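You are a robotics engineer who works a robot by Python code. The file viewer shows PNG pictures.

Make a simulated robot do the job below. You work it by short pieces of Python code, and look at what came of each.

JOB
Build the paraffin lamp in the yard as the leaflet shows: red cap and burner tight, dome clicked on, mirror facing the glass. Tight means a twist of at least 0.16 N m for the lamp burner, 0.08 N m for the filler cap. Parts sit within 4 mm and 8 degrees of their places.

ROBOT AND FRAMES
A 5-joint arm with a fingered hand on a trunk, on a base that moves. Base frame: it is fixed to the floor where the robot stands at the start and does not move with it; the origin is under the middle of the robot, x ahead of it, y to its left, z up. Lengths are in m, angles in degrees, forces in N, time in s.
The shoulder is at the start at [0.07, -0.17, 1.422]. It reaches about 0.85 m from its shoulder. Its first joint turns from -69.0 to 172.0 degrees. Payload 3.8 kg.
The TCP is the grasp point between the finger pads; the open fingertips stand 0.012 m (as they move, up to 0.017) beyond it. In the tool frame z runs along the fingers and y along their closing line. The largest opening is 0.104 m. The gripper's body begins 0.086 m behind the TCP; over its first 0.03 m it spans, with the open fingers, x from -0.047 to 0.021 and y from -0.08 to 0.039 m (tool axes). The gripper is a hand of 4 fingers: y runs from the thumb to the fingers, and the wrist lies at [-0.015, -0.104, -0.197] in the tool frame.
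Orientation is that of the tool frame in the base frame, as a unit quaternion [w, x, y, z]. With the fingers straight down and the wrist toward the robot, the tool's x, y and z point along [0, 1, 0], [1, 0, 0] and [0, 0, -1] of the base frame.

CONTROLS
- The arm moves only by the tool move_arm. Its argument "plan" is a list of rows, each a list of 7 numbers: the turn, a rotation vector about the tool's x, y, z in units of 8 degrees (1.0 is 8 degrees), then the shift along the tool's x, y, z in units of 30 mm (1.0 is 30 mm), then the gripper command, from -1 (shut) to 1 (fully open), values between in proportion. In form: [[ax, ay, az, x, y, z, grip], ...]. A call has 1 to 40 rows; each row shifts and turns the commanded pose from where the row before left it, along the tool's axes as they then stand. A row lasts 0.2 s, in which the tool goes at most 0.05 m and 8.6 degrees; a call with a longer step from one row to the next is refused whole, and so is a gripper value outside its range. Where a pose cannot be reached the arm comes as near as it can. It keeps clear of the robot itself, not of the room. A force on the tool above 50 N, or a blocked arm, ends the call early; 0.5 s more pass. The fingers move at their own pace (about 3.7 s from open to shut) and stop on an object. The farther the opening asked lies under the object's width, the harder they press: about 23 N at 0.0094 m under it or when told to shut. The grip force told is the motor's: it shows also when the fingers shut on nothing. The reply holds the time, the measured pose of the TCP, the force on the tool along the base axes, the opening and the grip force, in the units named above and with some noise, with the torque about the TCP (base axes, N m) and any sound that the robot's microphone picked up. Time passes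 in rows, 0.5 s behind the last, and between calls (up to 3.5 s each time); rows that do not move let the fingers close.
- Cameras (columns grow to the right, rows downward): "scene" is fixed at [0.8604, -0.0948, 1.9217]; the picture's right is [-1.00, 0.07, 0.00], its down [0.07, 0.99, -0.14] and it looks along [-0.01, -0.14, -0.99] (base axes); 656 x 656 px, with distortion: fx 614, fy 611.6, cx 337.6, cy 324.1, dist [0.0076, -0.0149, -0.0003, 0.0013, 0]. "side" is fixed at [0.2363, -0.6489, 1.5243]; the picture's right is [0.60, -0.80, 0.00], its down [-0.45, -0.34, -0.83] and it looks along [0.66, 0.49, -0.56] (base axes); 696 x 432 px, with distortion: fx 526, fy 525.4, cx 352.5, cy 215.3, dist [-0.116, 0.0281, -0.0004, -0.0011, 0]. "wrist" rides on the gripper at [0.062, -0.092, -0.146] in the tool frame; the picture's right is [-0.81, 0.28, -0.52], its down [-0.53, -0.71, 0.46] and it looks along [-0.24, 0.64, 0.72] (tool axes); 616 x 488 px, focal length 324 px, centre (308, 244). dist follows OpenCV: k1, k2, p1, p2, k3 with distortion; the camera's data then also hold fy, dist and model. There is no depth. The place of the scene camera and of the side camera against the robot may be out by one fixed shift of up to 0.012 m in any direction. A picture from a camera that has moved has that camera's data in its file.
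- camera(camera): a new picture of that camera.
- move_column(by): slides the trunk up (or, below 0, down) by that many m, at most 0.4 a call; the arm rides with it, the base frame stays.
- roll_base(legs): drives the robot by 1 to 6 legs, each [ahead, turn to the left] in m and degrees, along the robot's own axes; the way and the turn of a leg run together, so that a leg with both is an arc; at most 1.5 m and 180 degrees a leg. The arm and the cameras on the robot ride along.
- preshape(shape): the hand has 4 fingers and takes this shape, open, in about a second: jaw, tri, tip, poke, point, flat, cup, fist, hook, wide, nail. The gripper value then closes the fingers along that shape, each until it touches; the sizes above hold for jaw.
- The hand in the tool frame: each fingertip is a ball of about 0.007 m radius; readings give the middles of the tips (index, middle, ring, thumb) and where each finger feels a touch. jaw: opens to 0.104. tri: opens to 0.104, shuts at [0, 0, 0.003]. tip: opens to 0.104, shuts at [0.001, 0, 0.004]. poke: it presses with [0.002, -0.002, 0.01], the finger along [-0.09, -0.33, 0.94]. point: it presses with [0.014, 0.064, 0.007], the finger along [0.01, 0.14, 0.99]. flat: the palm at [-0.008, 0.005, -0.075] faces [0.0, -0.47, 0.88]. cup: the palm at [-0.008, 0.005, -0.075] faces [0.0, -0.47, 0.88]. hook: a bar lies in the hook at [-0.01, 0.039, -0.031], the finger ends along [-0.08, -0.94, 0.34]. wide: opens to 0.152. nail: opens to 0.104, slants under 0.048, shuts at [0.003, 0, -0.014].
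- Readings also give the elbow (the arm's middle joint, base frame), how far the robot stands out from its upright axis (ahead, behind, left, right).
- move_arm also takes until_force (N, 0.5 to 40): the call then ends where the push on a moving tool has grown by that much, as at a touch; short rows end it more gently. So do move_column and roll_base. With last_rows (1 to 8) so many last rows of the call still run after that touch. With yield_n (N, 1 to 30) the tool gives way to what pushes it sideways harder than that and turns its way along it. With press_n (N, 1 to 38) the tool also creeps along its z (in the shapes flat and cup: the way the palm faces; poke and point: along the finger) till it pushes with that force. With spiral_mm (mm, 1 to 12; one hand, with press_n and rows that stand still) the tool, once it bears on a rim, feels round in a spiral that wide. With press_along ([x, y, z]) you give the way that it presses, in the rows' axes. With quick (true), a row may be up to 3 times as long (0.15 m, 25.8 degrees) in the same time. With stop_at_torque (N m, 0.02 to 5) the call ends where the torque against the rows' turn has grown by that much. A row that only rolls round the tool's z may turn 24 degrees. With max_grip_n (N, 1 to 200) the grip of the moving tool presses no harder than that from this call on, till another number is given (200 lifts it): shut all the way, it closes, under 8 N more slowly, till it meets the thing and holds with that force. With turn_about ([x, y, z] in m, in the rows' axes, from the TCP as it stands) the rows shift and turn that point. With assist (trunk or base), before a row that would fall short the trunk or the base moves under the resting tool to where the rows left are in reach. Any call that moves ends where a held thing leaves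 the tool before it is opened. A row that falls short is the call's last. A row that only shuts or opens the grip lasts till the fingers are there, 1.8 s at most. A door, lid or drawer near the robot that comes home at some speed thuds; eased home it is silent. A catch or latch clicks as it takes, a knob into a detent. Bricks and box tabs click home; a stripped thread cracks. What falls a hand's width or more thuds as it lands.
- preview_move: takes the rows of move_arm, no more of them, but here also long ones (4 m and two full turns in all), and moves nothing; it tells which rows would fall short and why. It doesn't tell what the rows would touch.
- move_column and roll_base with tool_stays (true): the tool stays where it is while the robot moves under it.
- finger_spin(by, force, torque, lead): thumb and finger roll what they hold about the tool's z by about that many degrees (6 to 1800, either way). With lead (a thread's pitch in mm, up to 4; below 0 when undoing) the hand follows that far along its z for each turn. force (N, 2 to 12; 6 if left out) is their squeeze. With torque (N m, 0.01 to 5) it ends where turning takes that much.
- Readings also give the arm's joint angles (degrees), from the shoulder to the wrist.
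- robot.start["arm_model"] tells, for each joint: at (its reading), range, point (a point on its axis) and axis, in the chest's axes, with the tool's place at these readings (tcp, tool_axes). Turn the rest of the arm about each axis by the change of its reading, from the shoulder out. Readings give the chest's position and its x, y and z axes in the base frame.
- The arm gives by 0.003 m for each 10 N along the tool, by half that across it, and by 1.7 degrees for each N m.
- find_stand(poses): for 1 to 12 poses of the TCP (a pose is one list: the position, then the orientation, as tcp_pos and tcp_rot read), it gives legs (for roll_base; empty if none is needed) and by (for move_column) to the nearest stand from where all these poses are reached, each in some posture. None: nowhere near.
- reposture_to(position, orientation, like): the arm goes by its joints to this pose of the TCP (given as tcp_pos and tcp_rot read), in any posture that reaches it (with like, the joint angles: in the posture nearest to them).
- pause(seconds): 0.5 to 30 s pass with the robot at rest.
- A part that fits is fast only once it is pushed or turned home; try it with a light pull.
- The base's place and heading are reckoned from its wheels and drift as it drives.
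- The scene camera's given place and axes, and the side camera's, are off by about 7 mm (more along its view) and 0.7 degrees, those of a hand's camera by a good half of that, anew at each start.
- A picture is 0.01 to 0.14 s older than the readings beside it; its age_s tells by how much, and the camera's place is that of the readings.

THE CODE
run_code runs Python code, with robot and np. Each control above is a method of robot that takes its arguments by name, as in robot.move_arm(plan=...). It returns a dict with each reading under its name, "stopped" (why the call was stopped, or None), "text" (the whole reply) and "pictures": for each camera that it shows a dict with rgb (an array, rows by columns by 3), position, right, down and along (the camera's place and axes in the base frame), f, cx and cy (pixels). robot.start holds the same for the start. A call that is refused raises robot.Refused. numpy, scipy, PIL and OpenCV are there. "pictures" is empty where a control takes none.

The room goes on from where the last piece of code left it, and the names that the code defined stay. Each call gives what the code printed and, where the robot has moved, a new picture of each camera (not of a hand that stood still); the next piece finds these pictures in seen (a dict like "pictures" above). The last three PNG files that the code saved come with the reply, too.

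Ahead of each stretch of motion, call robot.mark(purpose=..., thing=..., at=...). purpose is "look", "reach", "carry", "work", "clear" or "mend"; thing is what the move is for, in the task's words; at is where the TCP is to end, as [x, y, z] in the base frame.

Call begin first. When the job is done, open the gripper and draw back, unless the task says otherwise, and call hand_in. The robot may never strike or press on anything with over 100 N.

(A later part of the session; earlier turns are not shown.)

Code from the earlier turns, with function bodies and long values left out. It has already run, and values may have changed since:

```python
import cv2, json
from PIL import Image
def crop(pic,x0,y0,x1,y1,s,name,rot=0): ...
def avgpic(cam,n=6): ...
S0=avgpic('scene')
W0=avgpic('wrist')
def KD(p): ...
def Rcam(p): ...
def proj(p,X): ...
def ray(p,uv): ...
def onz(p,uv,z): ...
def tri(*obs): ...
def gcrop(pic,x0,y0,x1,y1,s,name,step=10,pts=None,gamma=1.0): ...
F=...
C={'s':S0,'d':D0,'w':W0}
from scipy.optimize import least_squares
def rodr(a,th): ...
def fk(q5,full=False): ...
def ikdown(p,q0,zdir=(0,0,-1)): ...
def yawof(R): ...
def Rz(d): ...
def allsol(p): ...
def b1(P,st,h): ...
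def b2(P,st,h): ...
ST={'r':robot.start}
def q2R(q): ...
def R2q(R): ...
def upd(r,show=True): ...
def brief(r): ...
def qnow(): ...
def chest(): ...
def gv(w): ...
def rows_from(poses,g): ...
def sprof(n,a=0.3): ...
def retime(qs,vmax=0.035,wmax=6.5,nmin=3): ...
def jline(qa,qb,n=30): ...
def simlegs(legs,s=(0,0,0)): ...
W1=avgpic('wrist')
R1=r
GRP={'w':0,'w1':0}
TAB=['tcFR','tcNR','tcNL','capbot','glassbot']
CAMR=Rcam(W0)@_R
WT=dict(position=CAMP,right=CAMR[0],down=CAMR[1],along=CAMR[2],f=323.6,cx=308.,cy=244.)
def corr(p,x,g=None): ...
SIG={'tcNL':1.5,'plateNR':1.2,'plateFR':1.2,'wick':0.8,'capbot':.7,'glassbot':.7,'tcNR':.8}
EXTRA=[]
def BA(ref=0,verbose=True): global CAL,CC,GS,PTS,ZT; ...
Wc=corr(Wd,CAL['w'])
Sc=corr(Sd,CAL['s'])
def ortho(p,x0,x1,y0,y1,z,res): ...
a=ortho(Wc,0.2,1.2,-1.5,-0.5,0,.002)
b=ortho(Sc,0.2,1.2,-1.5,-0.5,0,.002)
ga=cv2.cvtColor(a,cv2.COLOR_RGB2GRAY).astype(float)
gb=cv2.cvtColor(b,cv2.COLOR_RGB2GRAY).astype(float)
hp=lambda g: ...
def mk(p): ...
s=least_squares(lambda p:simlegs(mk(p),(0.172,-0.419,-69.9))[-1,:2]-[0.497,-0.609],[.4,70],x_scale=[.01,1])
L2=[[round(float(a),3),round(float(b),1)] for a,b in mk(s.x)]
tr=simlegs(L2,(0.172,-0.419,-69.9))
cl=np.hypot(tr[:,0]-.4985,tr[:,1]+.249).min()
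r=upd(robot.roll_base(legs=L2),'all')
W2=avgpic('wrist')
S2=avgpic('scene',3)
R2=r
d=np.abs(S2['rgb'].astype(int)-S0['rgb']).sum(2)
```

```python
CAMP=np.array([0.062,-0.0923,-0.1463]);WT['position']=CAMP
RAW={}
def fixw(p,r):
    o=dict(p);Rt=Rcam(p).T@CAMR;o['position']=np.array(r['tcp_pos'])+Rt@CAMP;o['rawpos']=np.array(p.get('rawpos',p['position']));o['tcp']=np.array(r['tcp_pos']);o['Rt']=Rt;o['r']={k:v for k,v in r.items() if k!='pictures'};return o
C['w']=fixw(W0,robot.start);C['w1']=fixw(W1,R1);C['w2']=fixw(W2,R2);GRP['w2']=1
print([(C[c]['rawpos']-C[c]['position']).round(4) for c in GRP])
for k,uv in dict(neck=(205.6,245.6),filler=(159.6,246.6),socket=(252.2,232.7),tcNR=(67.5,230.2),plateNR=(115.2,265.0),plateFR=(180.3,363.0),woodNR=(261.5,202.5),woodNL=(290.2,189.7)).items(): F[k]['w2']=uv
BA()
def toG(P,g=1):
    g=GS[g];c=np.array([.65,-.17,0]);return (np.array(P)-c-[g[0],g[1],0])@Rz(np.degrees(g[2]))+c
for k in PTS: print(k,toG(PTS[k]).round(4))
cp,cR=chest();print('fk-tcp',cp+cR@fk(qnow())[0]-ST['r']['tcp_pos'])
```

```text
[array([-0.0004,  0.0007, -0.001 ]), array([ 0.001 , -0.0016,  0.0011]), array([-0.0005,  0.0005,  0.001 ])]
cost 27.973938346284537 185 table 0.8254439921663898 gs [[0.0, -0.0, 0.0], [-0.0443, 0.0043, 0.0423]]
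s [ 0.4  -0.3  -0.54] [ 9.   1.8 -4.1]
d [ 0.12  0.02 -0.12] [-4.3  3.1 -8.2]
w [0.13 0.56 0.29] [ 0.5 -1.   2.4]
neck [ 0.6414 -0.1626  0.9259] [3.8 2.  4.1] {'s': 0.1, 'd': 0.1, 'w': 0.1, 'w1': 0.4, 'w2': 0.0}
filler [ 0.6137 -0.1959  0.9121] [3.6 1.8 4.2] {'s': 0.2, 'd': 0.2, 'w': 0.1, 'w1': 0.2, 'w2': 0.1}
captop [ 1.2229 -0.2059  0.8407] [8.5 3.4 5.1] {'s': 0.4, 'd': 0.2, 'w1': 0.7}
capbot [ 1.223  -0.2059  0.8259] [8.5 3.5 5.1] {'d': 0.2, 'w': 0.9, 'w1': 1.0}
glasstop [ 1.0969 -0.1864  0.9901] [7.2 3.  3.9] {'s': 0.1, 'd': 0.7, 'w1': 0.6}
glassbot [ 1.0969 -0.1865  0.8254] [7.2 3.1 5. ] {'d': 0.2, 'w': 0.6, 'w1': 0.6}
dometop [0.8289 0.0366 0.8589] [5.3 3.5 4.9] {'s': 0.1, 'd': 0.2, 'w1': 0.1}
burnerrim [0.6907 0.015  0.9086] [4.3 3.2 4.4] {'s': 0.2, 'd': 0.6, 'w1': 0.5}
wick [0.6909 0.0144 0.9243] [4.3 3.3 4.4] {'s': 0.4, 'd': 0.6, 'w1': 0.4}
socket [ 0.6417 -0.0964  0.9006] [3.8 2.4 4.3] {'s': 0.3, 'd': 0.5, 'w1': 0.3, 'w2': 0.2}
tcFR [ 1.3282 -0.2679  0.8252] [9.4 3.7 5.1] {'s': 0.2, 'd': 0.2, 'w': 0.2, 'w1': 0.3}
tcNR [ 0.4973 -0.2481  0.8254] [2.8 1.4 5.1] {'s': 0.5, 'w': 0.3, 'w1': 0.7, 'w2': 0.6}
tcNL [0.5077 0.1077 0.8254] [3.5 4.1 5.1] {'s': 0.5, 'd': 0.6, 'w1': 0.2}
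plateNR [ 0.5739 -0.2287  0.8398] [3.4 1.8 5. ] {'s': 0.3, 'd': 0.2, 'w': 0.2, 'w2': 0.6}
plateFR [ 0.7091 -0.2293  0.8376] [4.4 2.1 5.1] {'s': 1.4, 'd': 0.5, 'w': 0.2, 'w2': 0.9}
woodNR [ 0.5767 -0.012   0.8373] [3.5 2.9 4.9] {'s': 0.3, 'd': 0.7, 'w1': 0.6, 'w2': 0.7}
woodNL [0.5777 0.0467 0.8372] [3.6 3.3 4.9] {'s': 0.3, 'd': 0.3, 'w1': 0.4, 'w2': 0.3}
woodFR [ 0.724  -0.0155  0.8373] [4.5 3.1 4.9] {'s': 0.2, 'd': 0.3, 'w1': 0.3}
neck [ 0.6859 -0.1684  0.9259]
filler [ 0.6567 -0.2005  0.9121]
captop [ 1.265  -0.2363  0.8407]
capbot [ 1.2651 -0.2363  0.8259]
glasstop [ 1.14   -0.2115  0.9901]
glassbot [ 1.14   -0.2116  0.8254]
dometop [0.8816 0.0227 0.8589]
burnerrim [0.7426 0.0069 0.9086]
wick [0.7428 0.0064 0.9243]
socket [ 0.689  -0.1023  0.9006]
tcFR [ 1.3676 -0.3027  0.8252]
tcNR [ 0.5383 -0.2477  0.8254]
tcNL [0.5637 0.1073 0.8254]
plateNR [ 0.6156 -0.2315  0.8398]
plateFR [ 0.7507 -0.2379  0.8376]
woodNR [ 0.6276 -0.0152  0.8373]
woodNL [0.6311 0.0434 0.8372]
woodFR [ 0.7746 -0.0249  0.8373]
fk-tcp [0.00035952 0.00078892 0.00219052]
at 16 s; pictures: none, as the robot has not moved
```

```python
def frame():
    # chest frame, shifted so that the model agrees with the measured TCP
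    cp,cR=chest();T,_=fk(qnow());return np.array(ST['r']['tcp_pos'])-cR@T,cR
def toC(P,dh=0):
    cp,cR=frame();return cR.T@(np.array(P,float)-cp-[0,0,dh])
def wfk(q,dh=0):
    cp,cR=frame();T,R,pts=fk(q,True);cp=cp+[0,0,dh];return cp+cR@T,cR@R,[cp+cR@p for p in pts]
def desc(qs,dh=0,step=1):
    for q in list(qs)[::step]:
        T,R,pts=wfk(q,dh);print(T.round(3),'yaw',round(yawof(R),1),'z',R[:,2].round(2),'q',q.round(),'elb',pts[2].round(2),'wr',pts[3].round(2),'cam',(T+R@CAMP).round(2))
CAP=toG(PTS['captop'])
for dh in(-0.28,-0.30,-0.32,-0.34):
    print(dh)
    desc([ikdown(toC([CAP[0],CAP[1],z],dh),np.array([-52,105,41,64,85.]))[0] for z in(0.90,0.84)],dh)
qa,e=ikdown(toC([CAP[0],CAP[1],0.89],-0.30),np.array([-52,105,41,64,85.]))
qs=retime(jline(qnow(),qa),vmax=0.04);desc(qs);rows=rows_from([fk(q) for q in qs],gv(0.05));print(robot.preview_move(plan=rows)['text'])
```

```text
-0.28
[ 1.265 -0.236  0.9  ] yaw 89.2 z [ 0. -0. -1.] q [-53. 101.  29.  60. 103.] elb [ 1.02 -0.45  1.16] wr [ 1.28 -0.34  1.1 ] cam [ 1.2  -0.33  1.05]
[ 1.265 -0.236  0.84 ] yaw 78.6 z [ 0. -0. -1.] q [-55.  99.  40.  43. 108.] elb [ 1.03 -0.46  1.15] wr [ 1.26 -0.34  1.04] cam [ 1.19 -0.31  0.99]
-0.3
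[ 1.265 -0.236  0.9  ] yaw 91.2 z [ 0. -0. -1.] q [-53. 102.  26.  64. 102.] elb [ 1.02 -0.45  1.14] wr [ 1.28 -0.34  1.1 ] cam [ 1.21 -0.33  1.05]
[ 1.265 -0.236  0.84 ] yaw 83.0 z [ 0. -0. -1.] q [-54. 100.  36.  49. 106.] elb [ 1.03 -0.46  1.13] wr [ 1.27 -0.34  1.04] cam [ 1.19 -0.32  0.99]
-0.32
[ 1.265 -0.236  0.9  ] yaw 92.6 z [ 0. -0. -1.] q [-53. 104.  23.  68. 102.] elb [ 1.02 -0.44  1.12] wr [ 1.28 -0.34  1.1 ] cam [ 1.21 -0.33  1.05]
[ 1.265 -0.236  0.84 ] yaw 86.5 z [ 0. -0. -1.] q [-54. 100.  33.  55. 104.] elb [ 1.02 -0.46  1.11] wr [ 1.27 -0.34  1.04] cam [ 1.2  -0.32  0.99]
-0.34
[ 1.265 -0.236  0.9  ] yaw 93.3 z [ 0. -0. -1.] q [-53. 105.  20.  72. 102.] elb [ 1.02 -0.44  1.11] wr [ 1.29 -0.34  1.1 ] cam [ 1.21 -0.33  1.05]
[ 1.265 -0.236  0.84 ] yaw 89.2 z [ 0. -0. -1.] q [-53. 101.  29.  60. 103.] elb [ 1.02 -0.45  1.1 ] wr [ 1.28 -0.34  1.04] cam [ 1.2  -0.33  0.99]
[ 0.808 -0.202  1.062] yaw 116.4 z [-0.15 -0.12 -0.98] q [-50. 114. 119.  -4. 100.] elb [ 1.   -0.4   1.49] wr [ 0.9  -0.27  1.26] cam [ 0.82 -0.29  1.22]
[ 0.815 -0.198  1.061] yaw 116.0 z [-0.15 -0.11 -0.98] q [-50. 114. 117.  -3. 100.] elb [ 1.   -0.4   1.49] wr [ 0.9  -0.26  1.26] cam [ 0.82 -0.29  1.22]
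[ 0.832 -0.189  1.059] yaw 115.0 z [-0.15 -0.11 -0.98] q [-50. 113. 114.  -0. 100.] elb [ 1.   -0.4   1.48] wr [ 0.92 -0.26  1.25] cam [ 0.84 -0.28  1.22]
[ 0.861 -0.175  1.057] yaw 113.5 z [-0.14 -0.1  -0.99] q [-50. 113. 109.   4. 101.] elb [ 1.   -0.4   1.48] wr [ 0.94 -0.25  1.25] cam [ 0.86 -0.27  1.21]
[ 0.896 -0.163  1.056] yaw 111.7 z [-0.13 -0.09 -0.99] q [-51. 112. 102.   8. 101.] elb [ 1.01 -0.41  1.48] wr [ 0.97 -0.24  1.25] cam [ 0.89 -0.26  1.21]
[ 0.931 -0.153  1.058] yaw 109.9 z [-0.13 -0.07 -0.99] q [-51. 111.  96.  13. 101.] elb [ 1.01 -0.41  1.47] wr [ 1.   -0.23  1.25] cam [ 0.92 -0.25  1.21]
[ 0.966 -0.146  1.062] yaw 108.1 z [-0.12 -0.06 -0.99] q [-51. 110.  90.  17. 101.] elb [ 1.01 -0.41  1.47] wr [ 1.04 -0.23  1.26] cam [ 0.95 -0.24  1.22]
[ 1.002 -0.142  1.067] yaw 106.3 z [-0.11 -0.05 -0.99] q [-51. 109.  84.  22. 101.] elb [ 1.01 -0.42  1.47] wr [ 1.07 -0.23  1.26] cam [ 0.98 -0.24  1.22]
[ 1.038 -0.141  1.075] yaw 104.5 z [-0.1  -0.05 -0.99] q [-51. 109.  77.  26. 101.] elb [ 1.01 -0.42  1.46] wr [ 1.1  -0.23  1.27] cam [ 1.02 -0.24  1.23]
[ 1.073 -0.144  1.085] yaw 102.7 z [-0.09 -0.04 -1.  ] q [-52. 108.  71.  31. 101.] elb [ 1.01 -0.43  1.46] wr [ 1.13 -0.23  1.28] cam [ 1.05 -0.24  1.24]
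[ 1.107 -0.149  1.096] yaw 100.8 z [-0.07 -0.03 -1.  ] q [-52. 107.  65.  36. 101.] elb [ 1.02 -0.43  1.46] wr [ 1.16 -0.24  1.29] cam [ 1.07 -0.25  1.25]
[ 1.14  -0.158  1.11 ] yaw 99.0 z [-0.06 -0.02 -1.  ] q [-52. 106.  58.  40. 102.] elb [ 1.02 -0.43  1.45] wr [ 1.18 -0.25  1.31] cam [ 1.1  -0.26  1.26]
[ 1.171 -0.17   1.124] yaw 97.2 z [-0.05 -0.02 -1.  ] q [-52. 105.  52.  45. 102.] elb [ 1.02 -0.44  1.45] wr [ 1.21 -0.27  1.32] cam [ 1.13 -0.27  1.27]
[ 1.2   -0.185  1.141] yaw 95.3 z [-0.04 -0.01 -1.  ] q [-52. 104.  45.  50. 102.] elb [ 1.02 -0.44  1.45] wr [ 1.23 -0.29  1.34] cam [ 1.15 -0.28  1.29]
[ 1.227 -0.202  1.158] yaw 93.4 z [-0.02 -0.01 -1.  ] q [-53. 103.  39.  54. 102.] elb [ 1.02 -0.44  1.44] wr [ 1.25 -0.3   1.36] cam [ 1.17 -0.3   1.31]
[ 1.248 -0.22   1.175] yaw 91.8 z [-0.01 -0.   -1.  ] q [-53. 103.  33.  58. 102.] elb [ 1.02 -0.45  1.44] wr [ 1.27 -0.32  1.37] cam [ 1.19 -0.31  1.32]
[ 1.261 -0.231  1.186] yaw 90.7 z [-0. -0. -1.] q [-53. 102.  29.  61. 102.] elb [ 1.02 -0.45  1.44] wr [ 1.28 -0.34  1.38] cam [ 1.2  -0.32  1.33]
[ 1.265 -0.236  1.19 ] yaw 90.3 z [ 0. -0. -1.] q [-53. 102.  28.  62. 102.] elb [ 1.02 -0.45  1.44] wr [ 1.28 -0.34  1.39] cam [ 1.2  -0.33  1.34]
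every row is in reach
fingertips at the last pose, as now bent (base frame): [[1.265, -0.204, 1.188], [1.274, -0.24, 1.239], [1.29, -0.242, 1.247], [1.265, -0.269, 1.189]]
at 16 s; pictures: scene, wrist, side
```

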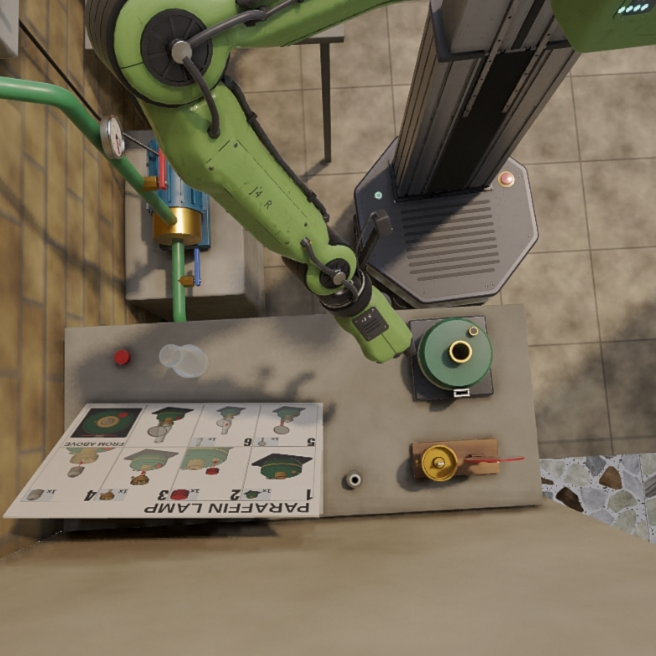

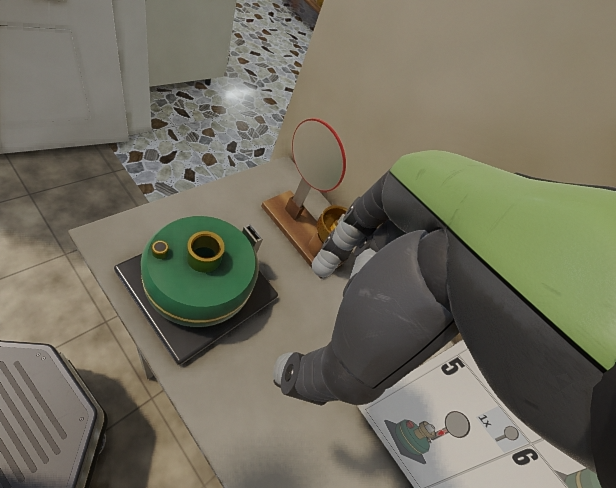

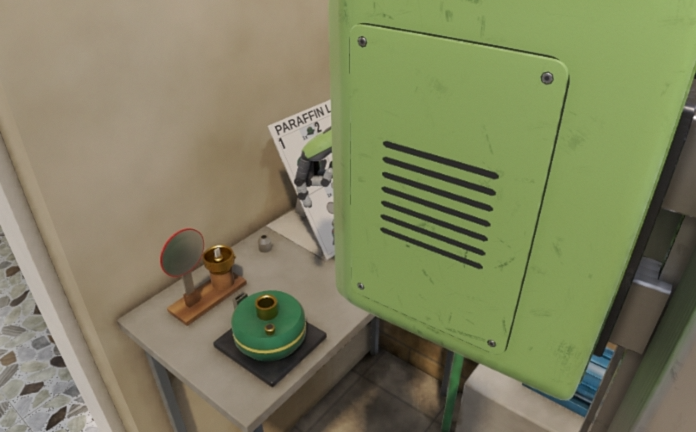

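```python
robot.mark(purpose="reach",thing="red filler cap",at=[1.265,-0.236,0.84])
r=upd(robot.move_arm(plan=rows),'all')
def snap(name,g=1,n=5):
    p=fixw(avgpic('wrist',n),ST['r']);RAW[name]=p;return p
W3=snap('w3')
gcrop(W3,0,0,616,488,2,'a.png',step=50)
```

```text
t: 20.7
tcp_pos: [1.2642, -0.236, 1.1919]
tcp_rot: [-0.001, -0.004, 1.0, -0.002]
wrist_force: [0.6, -0.4, 0.6]
ft_torque: [-0.02, -0.01, 0.01]
finger_gap: 0.05
gripper_force: 0.1
shape: tip
fingertips: [[-0.0004, 0.0321, 0.004], [-0.0095, -0.0046, -0.0472], [-0.025, -0.0067, -0.0551], [-0.0003, -0.0328, 0.0033]]
joint angles: [-53.2, 102.3, 0.0, 27.6, 0.0, 62.5, 102.4]
elbow: [1.0224, -0.4502, 1.4402]
joints allow a turn about the tool's z of: [0.0, 0.0]
trunk travel left (down, up): [-0.874, 0.066]
robot x, y, heading: [0.5251, -0.601, 90.4]
stands out: [0.412, 0.272, 0.309, 0.807]
chest position: [0.523, -0.599, 1.4199]
chest axes: [[-0.0086, 1.0, 0.0], [-1.0, -0.0086, 0.0003], [0.0003, 0.0, 1.0]]
at 21 s; pictures: scene, wrist, side, a.png
```

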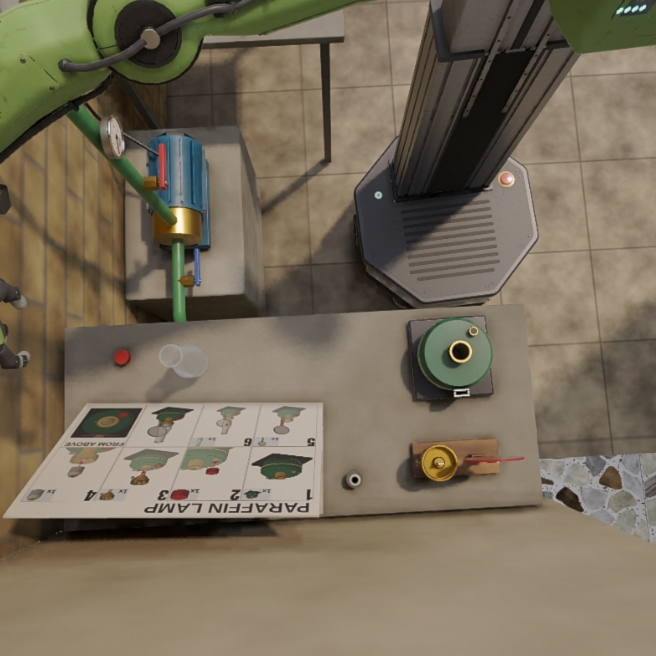

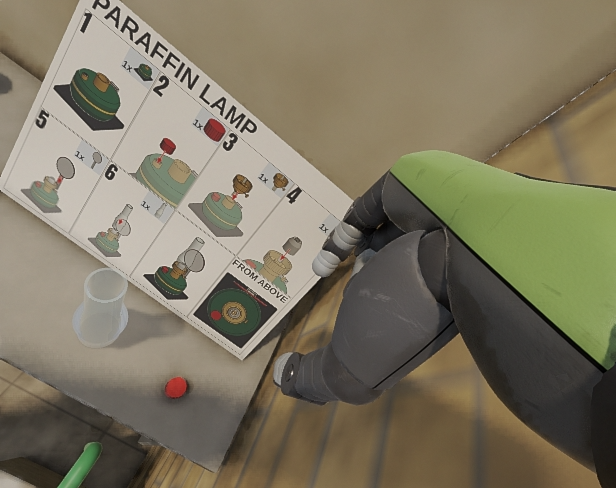

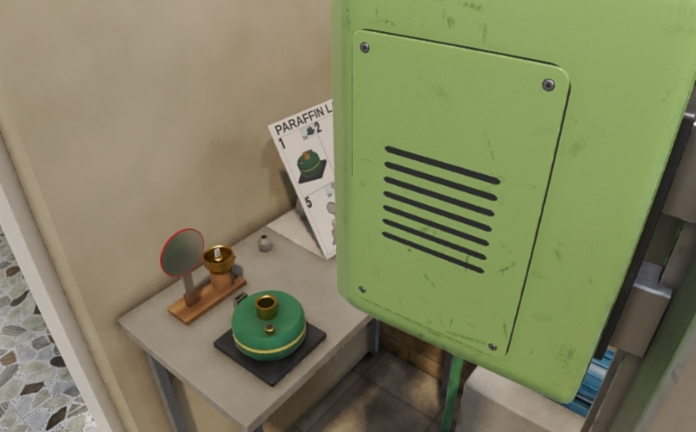

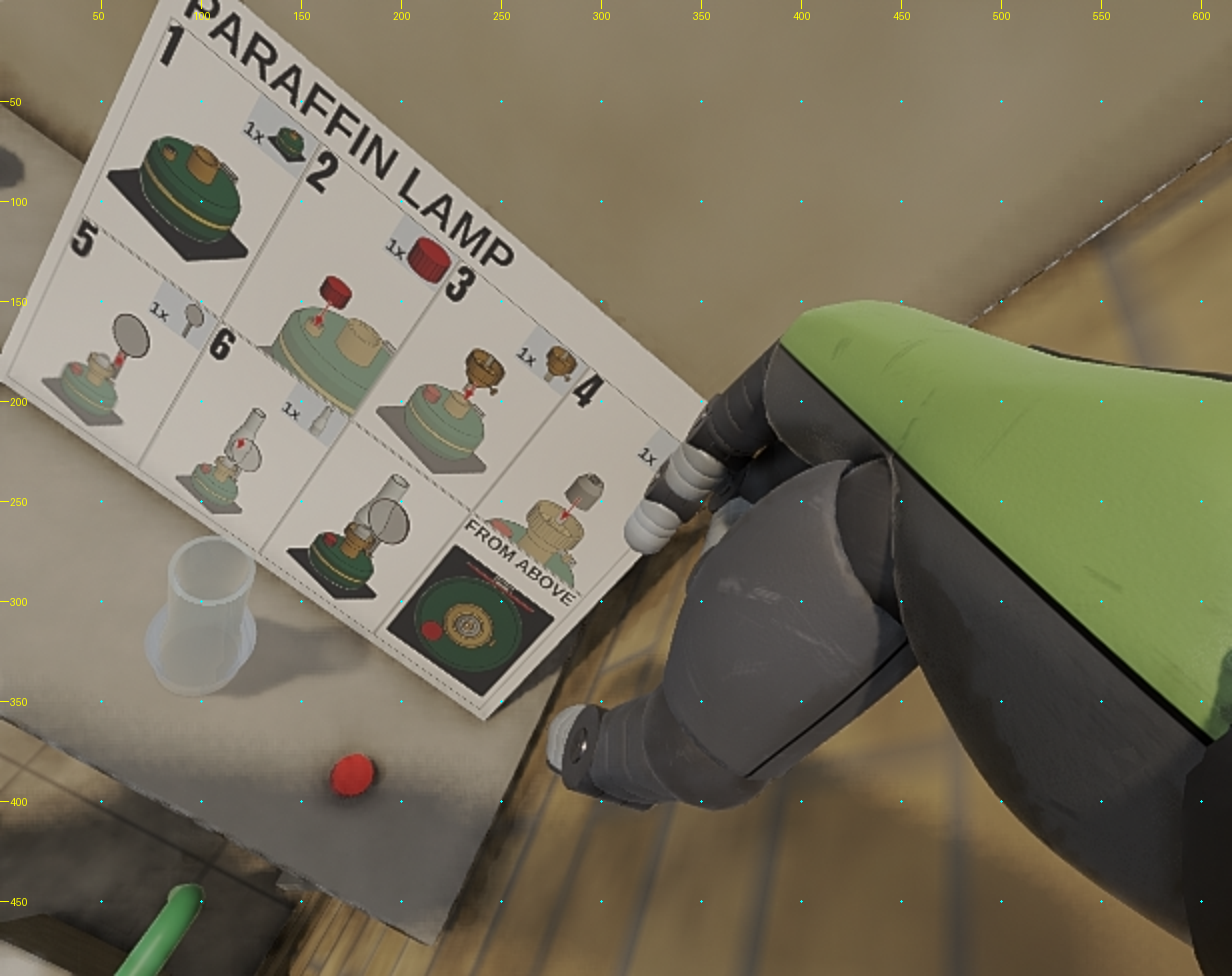

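```python
S3=avgpic('scene',4)
def cw(p,g=None):  # corrected wrist camera in its own odometry frame
    return corr(p,CAL['w'])
def cs(p,k='s',g=1):  # corrected fixed camera in odometry frame g
    o=dict(CC[k]);o['rgb']=p['rgb'];G=Rz(np.degrees(GS[g][2]));R=Rcam(o)@G;o.update(position=toG(o['position'],g),right=R[0],down=R[1],along=R[2]);return o
TL,TR,BL,BR=[toG(tri((CC['s'],a),(CC['d'],b))[0]) for a,b in(((319,517),(268,125)),((3,517),(396,73)),((323,403),(327,259)),((86,403),(437.5,182)))]
u,v=np.meshgrid(np.linspace(0,1,1400),np.linspace(0,1,1000));X=(TL*((1-u)*(1-v))[...,None]+TR*(u*(1-v))[...,None]+BL*((1-u)*v)[...,None]+BR*(u*v)[...,None]).reshape(-1,3)
uv=proj(cw(W3),X).astype(np.float32);Image.fromarray(cv2.remap(W3['rgb'],uv[:,0].reshape(u.shape),uv[:,1].reshape(u.shape),cv2.INTER_CUBIC)).save('a.png')
gcrop(W3,60,255,260,485,5,'b.png',pts=proj(cw(W3),[toG(PTS[k]) for k in('captop','capbot','glasstop','glassbot','tcFR')]))
tips=np.array(ST['r']['fingertips'])@W3['Rt'].T+W3['tcp']
gcrop(S3,0,260,140,390,7,'c.png',pts=proj(cs(S3),tips[[0,3]]))
```

```text
at 21 s; pictures: a.png, b.png, c.png
```

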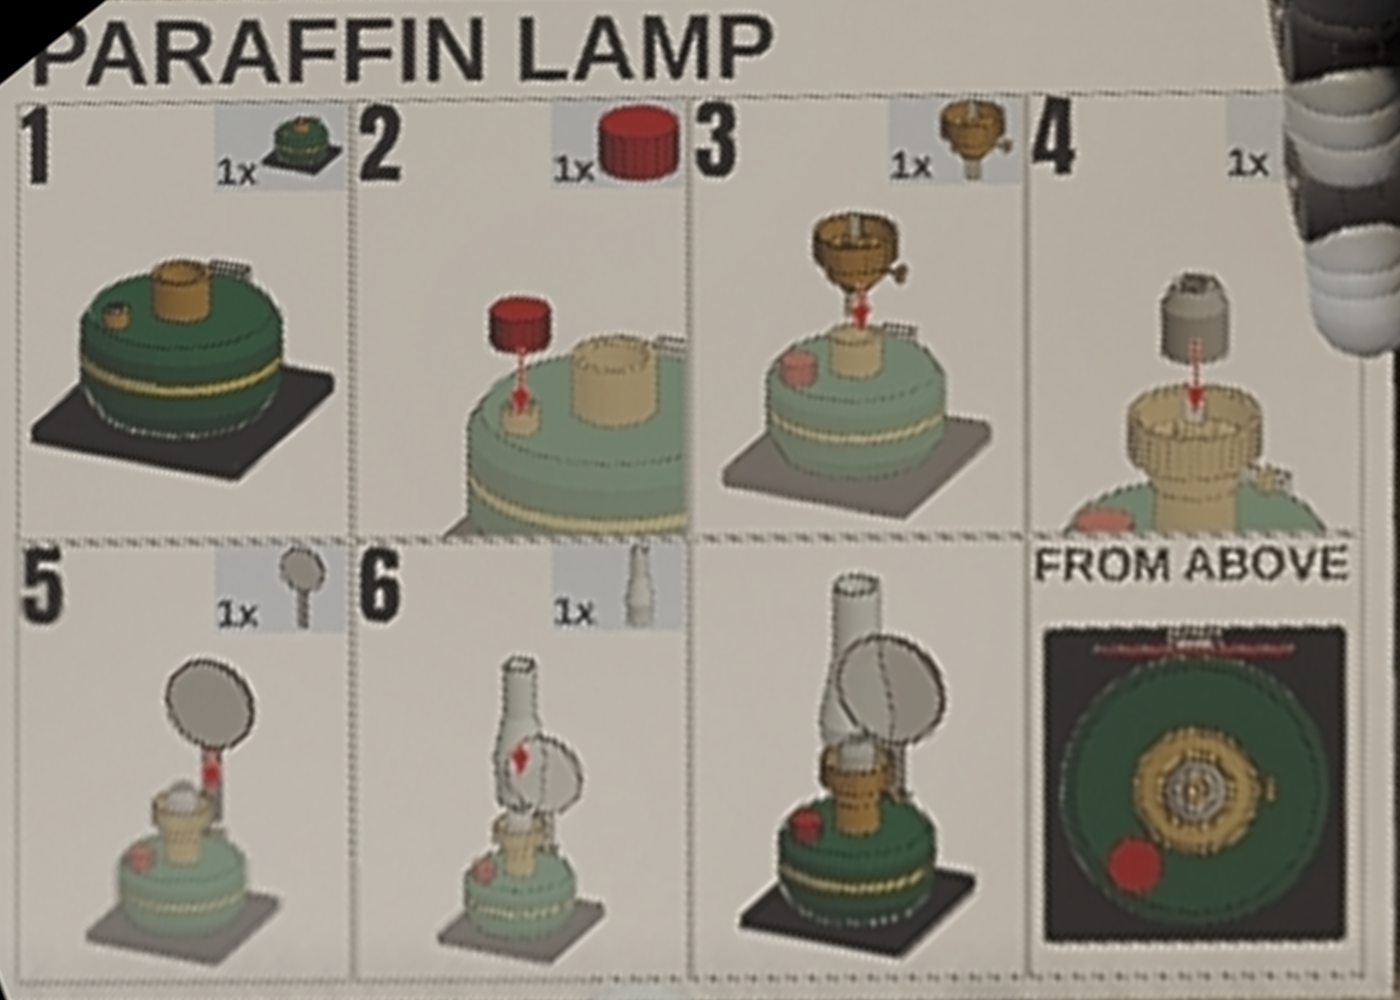

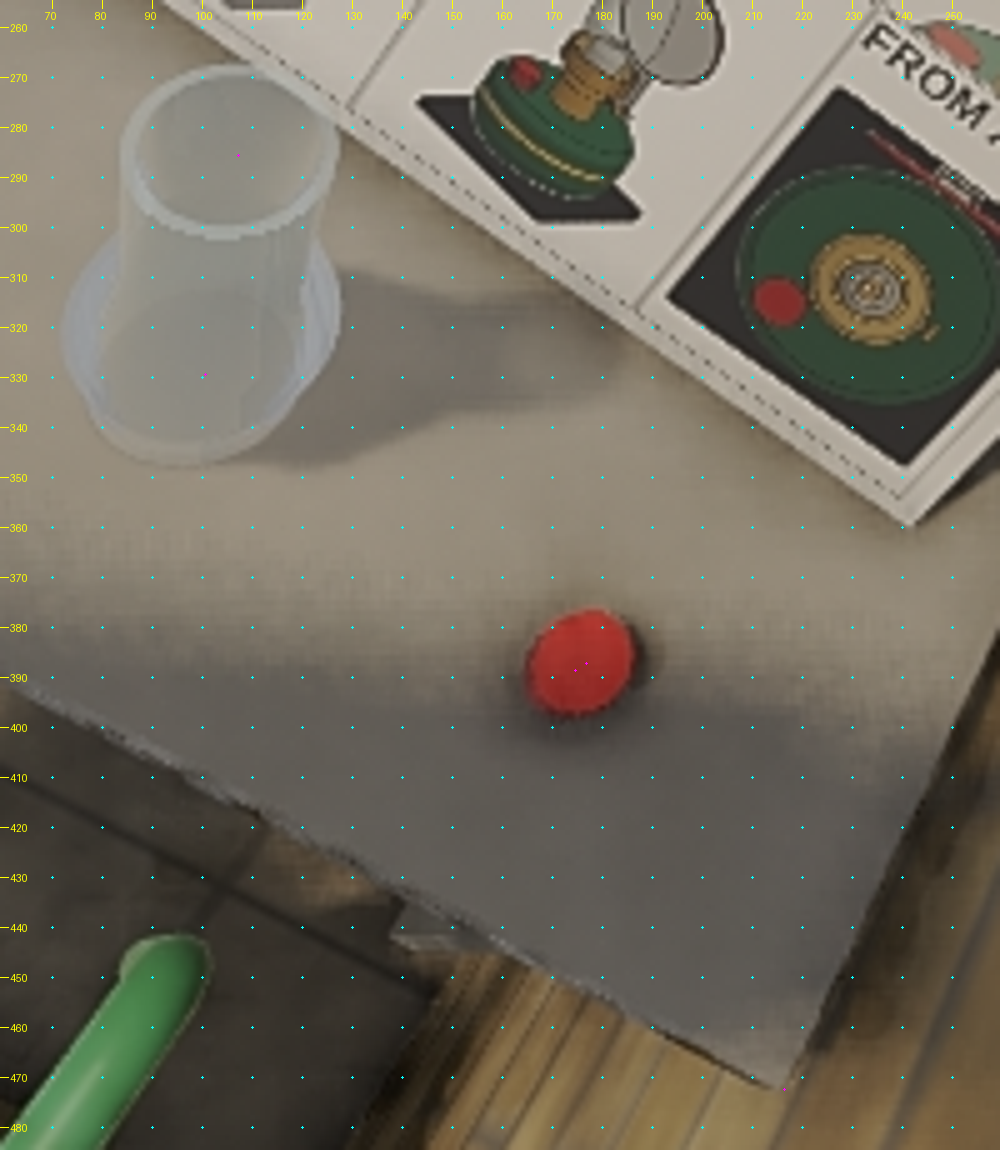

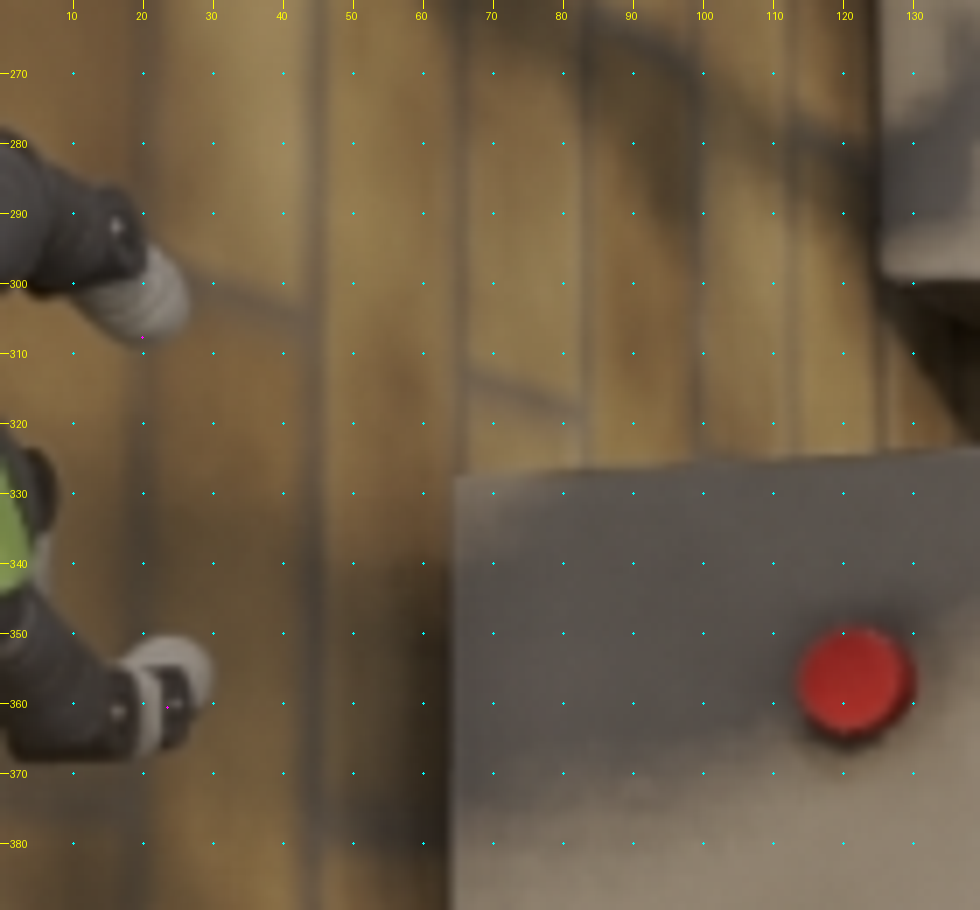

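```python
C['w3']=W3;GRP['w3']=1
for k,uv in dict(captop=(175.6,387.2),glasstop=(105.6,284.9),glassbot=(99.2,330.2),tcFR=(215.5,473.0)).items(): F[k]['w3']=uv
FIXOBS=[('s',1,tips[0],(23.8,356.0)),('s',1,tips[3],(20.7,302.6))]
r=upd(robot.move_column(by=-0.30),'all')
W4=snap('w4');S4=avgpic('scene',4);D4=avgpic('side',4)
gcrop(W4,200,240,380,420,6,'b.png',pts=proj(cw(W4),[toG(PTS[k]) for k in('captop','capbot','glasstop','glassbot','tcFR')]))
tips4=np.array(ST['r']['fingertips'])@W4['Rt'].T+W4['tcp']
gcrop(S4,60,300,160,400,9,'c.png',pts=proj(cs(S4),tips4[[0,3]]))
```

```text
t: 24.5
tcp_pos: [1.2645, -0.2354, 0.8916]
tcp_rot: [-0.001, -0.004, 1.0, -0.001]
wrist_force: [0.8, -0.3, -0.2]
ft_torque: [0.0, -0.03, 0.02]
finger_gap: 0.05
gripper_force: 0.1
shape: tip
fingertips: [[-0.0004, 0.0321, 0.004], [-0.0095, -0.0046, -0.0472], [-0.025, -0.0067, -0.0551], [-0.0003, -0.0328, 0.0033]]
joint angles: [-53.2, 102.2, 0.0, 27.8, 0.0, 62.2, 102.3]
elbow: [1.0261, -0.4499, 1.1419]
trunk travel left (down, up): [-0.574, 0.366]
robot x, y, heading: [0.5251, -0.601, 90.4]
stands out: [0.412, 0.272, 0.309, 0.806]
chest position: [0.5233, -0.5998, 1.1224]
chest axes: [[-0.0086, 1.0, 0.0001], [-1.0, -0.0086, 0.0003], [0.0003, -0.0001, 1.0]]
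at 25 s; pictures: scene, wrist, side, b.png, c.png
```

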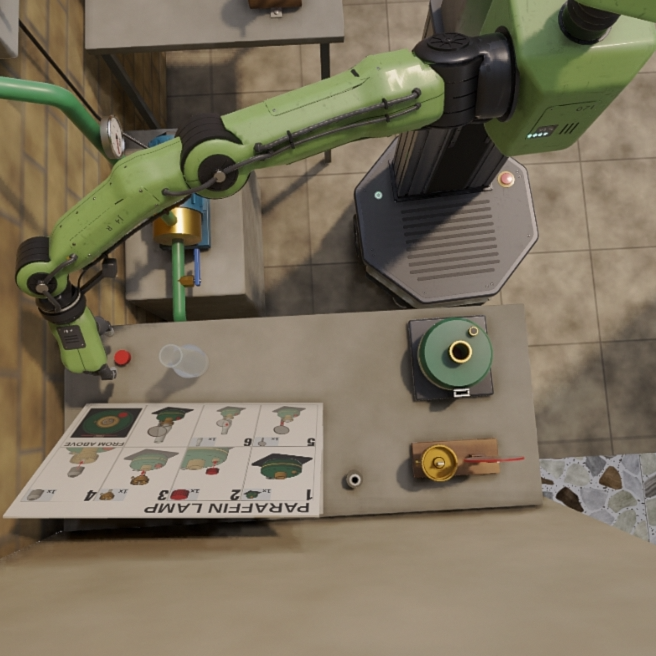

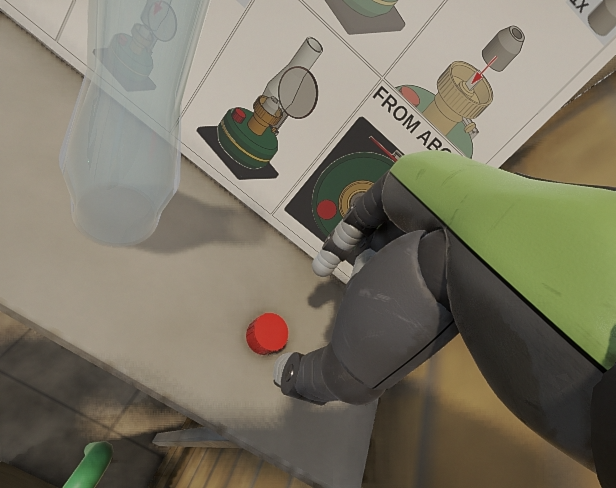

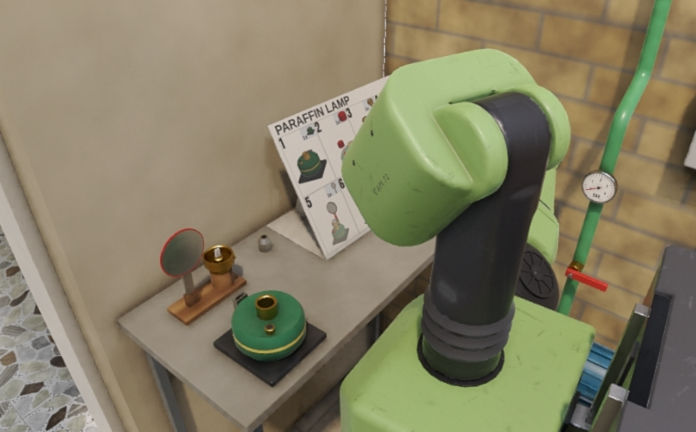

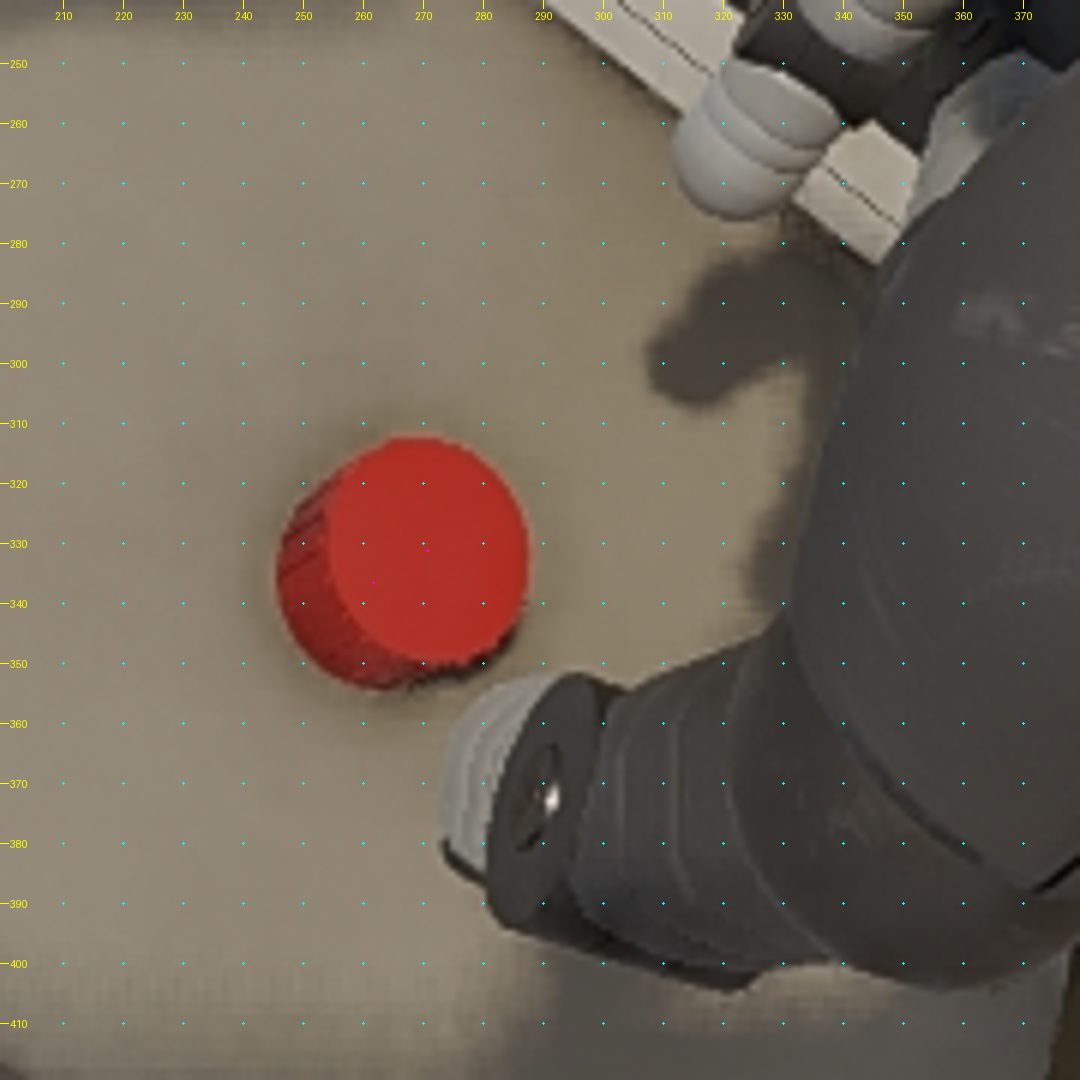

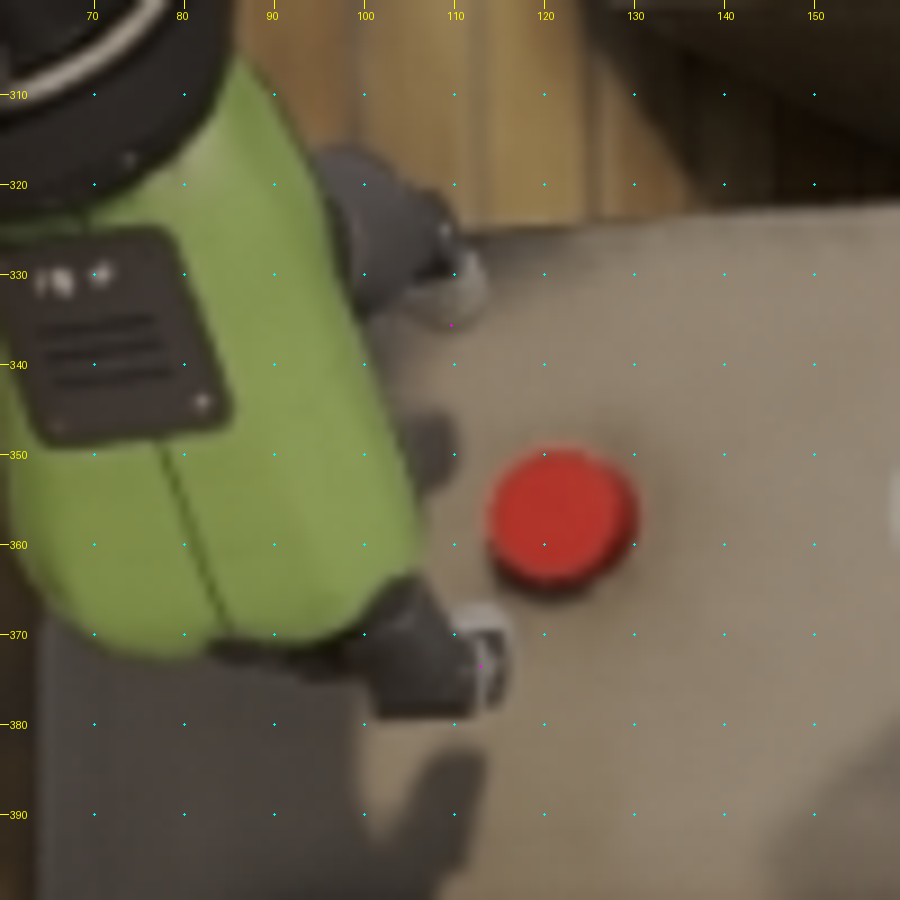

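```python
C['w4']=W4;GRP['w4']=1
for k,uv in dict(captop=(270.9,331.0),capbot=(261.6,336.4)).items(): F[k]['w4']=uv
FIXOBS+=[('s',1,tips4[0],(112.7,370.6)),('s',1,tips4[3],(109.7,332.2))]
TIPOBS=[('w1',[-0.0004,0.0321,0.004],(322.4,265.3)),('w1',[-0.0003,-0.0328,0.0033],(287.5,366.5))]
def fromG(P,g):
    c=np.array([.65,-.17,0]);return Rz(np.degrees(g[2]))@(np.array(P)-c)+c+[g[0],g[1],0]
def BA(ref=0,verbose=True,show=None):
    global CAL,CC,PTS,ZT,GS
    names=[k for k in F if len(F[k])>1];ng=max(GRP.values())+1;wv=list(GRP)
    X0=np.array([PTS[k] if k in PTS else tri(*[(CC.get(c,C[c]),uv) for c,uv in F[k].items()])[0] for k in names])
    def unpack(v):
        cal={'s':v[0:6],'d':v[6:12],'w':v[12:18]};zt=v[18];gs=v[19:19+3*ng].reshape(-1,3);o=19+3*ng
        dv=v[o:o+6*len(wv)].reshape(-1,6);X=v[o+6*len(wv):].reshape(-1,3)
        cc={c:(corr(C[c],cal['w']+dv[wv.index(c)],gs[GRP[c]]) if c[0]=='w' else corr(C[c],cal[c[0]])) for c in C}
        return cal,zt,gs,dv,X,cc
    def res(v):
        cal,zt,gs,dv,X,cc=unpack(v);P=dict(zip(names,X));r=[]
        for c in C:
            ks=[k for k in names if c in F[k]]
            if ks: r+=list(((proj(cc[c],[P[k] for k in ks])-[F[k][c] for k in ks])/np.array([[SIG.get(k,.4)] for k in ks])).ravel())
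        for c,(a,b) in dict(s=(.5,np.array([.008,.008,.014])),d=(.5,np.array([.008,.008,.014])),w=(.4,np.array([.003,.003,.008]))).items(): r+=list(cal[c][:3]/np.radians(a))+list(cal[c][3:]/b)
        for i,g in enumerate(gs): r+=list(g/(1e-5 if i==ref else .05))
        r+=list((dv/np.array([.001]*3+[.0004]*3)).ravel())
        r+=[(P[k][2]-zt)/.0007 for k in TAB if k in P]
        for a,b in VERT: r+=list((P[a]-P[b])[:2]/.0004)
        r+=[(P['woodNR'][2]-P[k][2])/.0005 for k in('woodNL','woodFR')]
        wt=corr(WT,cal['w'])
        for _,t,uv in TIPOBS: r+=list((proj(wt,t)[0]-uv)/1.0)
        for c,g,t,uv in FIXOBS: r+=list((proj(cc[c],fromG(t,gs[g]))[0]-uv)/0.5)
        for f in EXTRA: r+=list(np.atleast_1d(f(P,zt,cal,gs)))
        return np.array(r)
    g0=np.zeros((ng,3));g0[:len(GS)]=GS[:ng];g0[len(GS):]=GS[-1]
    v0=np.r_[CAL['s'],CAL['d'],CAL['w'],ZT,g0.ravel(),np.zeros(6*len(wv)),X0.ravel()]
    s=least_squares(res,v0,loss='soft_l1',f_scale=2,x_scale=0.01,max_nfev=40)
    CAL,ZT,GS,dv,X,CC=unpack(s.x);PTS=dict(zip(names,X))
    sda=np.sqrt(np.diag(np.linalg.inv(s.jac.T@s.jac)))
    if verbose:
        print('cost',round(s.cost,1),len(s.fun),len(v0),'table',round(ZT,4),'gs',GS.round(4).tolist())
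        for c in CAL: print(c,np.degrees(CAL[c][:3]).round(2),(CAL[c][3:]*1000).round(1))
        print('sd w',(sda[15:19]*1000).round(1))
        for k in names:
            if show is None or k in show: print(k,toG(PTS[k],ng-1).round(4),{c:round(float(np.linalg.norm(proj(CC[c],PTS[k])[0]-uv)),1) for c,uv in F[k].items()})
        print('tips',[(proj(corr(WT,CAL['w']),t)[0]-uv).round(1).tolist() for _,t,uv in TIPOBS],'fix',[(proj(CC[c],fromG(t,GS[g]))[0]-uv).round(1).tolist() for c,g,t,uv in FIXOBS])
VERT=[('captop','capbot'),('glasstop','glassbot')]
BA()
def ball(cam,c,r=0.007,n=24):
    c=np.array(c,float);d=c-cam['position'];d/=np.linalg.norm(d);a=np.cross(d,[.3,.5,.8]);a/=np.linalg.norm(a);b=np.cross(d,a);t=np.linspace(0,2*np.pi,n,endpoint=False)
    return proj(cam,c+r*(np.outer(np.cos(t),a)+np.outer(np.sin(t),b)))
def circ(cam,c,r,n=36,ax=((1,0,0),(0,1,0))):
    t=np.linspace(0,2*np.pi,n,endpoint=False);return proj(cam,np.array(c)+r*(np.outer(np.cos(t),ax[0])+np.outer(np.sin(t),ax[1])))
wt=corr(WT,CAL['w'])
gcrop(W0,230,190,390,470,4,'a.png',pts=np.vstack([ball(wt,t) for t in robot.start['fingertips']]))
gcrop(W4,220,240,360,420,6,'b.png',pts=np.vstack([ball(wt,t) for t in ST['r']['fingertips']]+[circ(cw(W4),toG(PTS[k]),.0125) for k in('captop','capbot')]))
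```

```text
cost 32.6 219 109 table 0.8189 gs [[0.0, -0.0, 0.0], [-0.0374, 0.0005, 0.042]]
s [ 0.28 -0.36 -0.5 ] [ 0.8  5.4 -5.1]
d [ 0.1   0.02 -0.07] [-0.5  5.1 -6.7]
w [0.07 0.49 0.33] [ 0.5 -0.1  8.1]
sd w [0.5 0.6 1.1 1.8]
neck [ 0.6846 -0.1642  0.9194] {'s': 0.1, 'd': 0.1, 'w': 0.1, 'w1': 0.2, 'w2': 0.1}
filler [ 0.6552 -0.1966  0.9055] {'s': 0.2, 'd': 0.2, 'w': 0.2, 'w1': 0.4, 'w2': 0.1}
captop [ 1.2673 -0.2322  0.8346] {'s': 0.5, 'd': 0.3, 'w1': 0.7, 'w3': 0.2, 'w4': 0.1}
capbot [ 1.2673 -0.2322  0.8195] {'d': 0.3, 'w': 0.9, 'w1': 1.1, 'w4': 0.1}
glasstop [ 1.1414 -0.2073  0.9849] {'s': 0.4, 'd': 0.6, 'w1': 0.7, 'w3': 0.2}
glassbot [ 1.1415 -0.2075  0.8188] {'d': 0.2, 'w': 0.5, 'w1': 0.7, 'w3': 0.9}
dometop [0.8815 0.0283 0.8522] {'s': 0.1, 'd': 0.3, 'w1': 0.1}
burnerrim [0.7416 0.0124 0.902 ] {'s': 0.2, 'd': 0.6, 'w1': 0.5}
wick [0.7418 0.0119 0.9178] {'s': 0.4, 'd': 0.6, 'w1': 0.4}
socket [ 0.6876 -0.0976  0.894 ] {'s': 0.3, 'd': 0.5, 'w1': 0.4, 'w2': 0.2}
tcFR [ 1.3706 -0.299   0.8189] {'s': 0.1, 'd': 0.2, 'w': 0.1, 'w1': 0.3, 'w3': 0.1}
tcNR [ 0.536  -0.2443  0.8186] {'s': 0.4, 'w': 0.7, 'w1': 0.4, 'w2': 0.9}
tcNL [0.5613 0.1128 0.8188] {'s': 0.7, 'd': 0.6, 'w1': 0.4}
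plateNR [ 0.6138 -0.2279  0.8327] {'s': 0.4, 'd': 0.2, 'w': 0.4, 'w2': 0.7}
plateFR [ 0.7498 -0.2342  0.8308] {'s': 1.5, 'd': 0.5, 'w': 0.2, 'w2': 1.0}
woodNR [ 0.6257 -0.0101  0.8305] {'s': 0.3, 'd': 0.6, 'w1': 0.6, 'w2': 0.6}
woodNL [0.6292 0.0489 0.8303] {'s': 0.3, 'd': 0.3, 'w1': 0.5, 'w2': 0.4}
woodFR [ 0.7738 -0.0198  0.8305] {'s': 0.2, 'd': 0.3, 'w1': 0.3}
tips [[-0.5, -0.5], [-0.2, 0.5]] fix [[0.1, -0.3], [-0.4, 0.4], [0.2, -0.0], [0.0, 0.5]]
at 25 s; pictures: a.png, b.png
```

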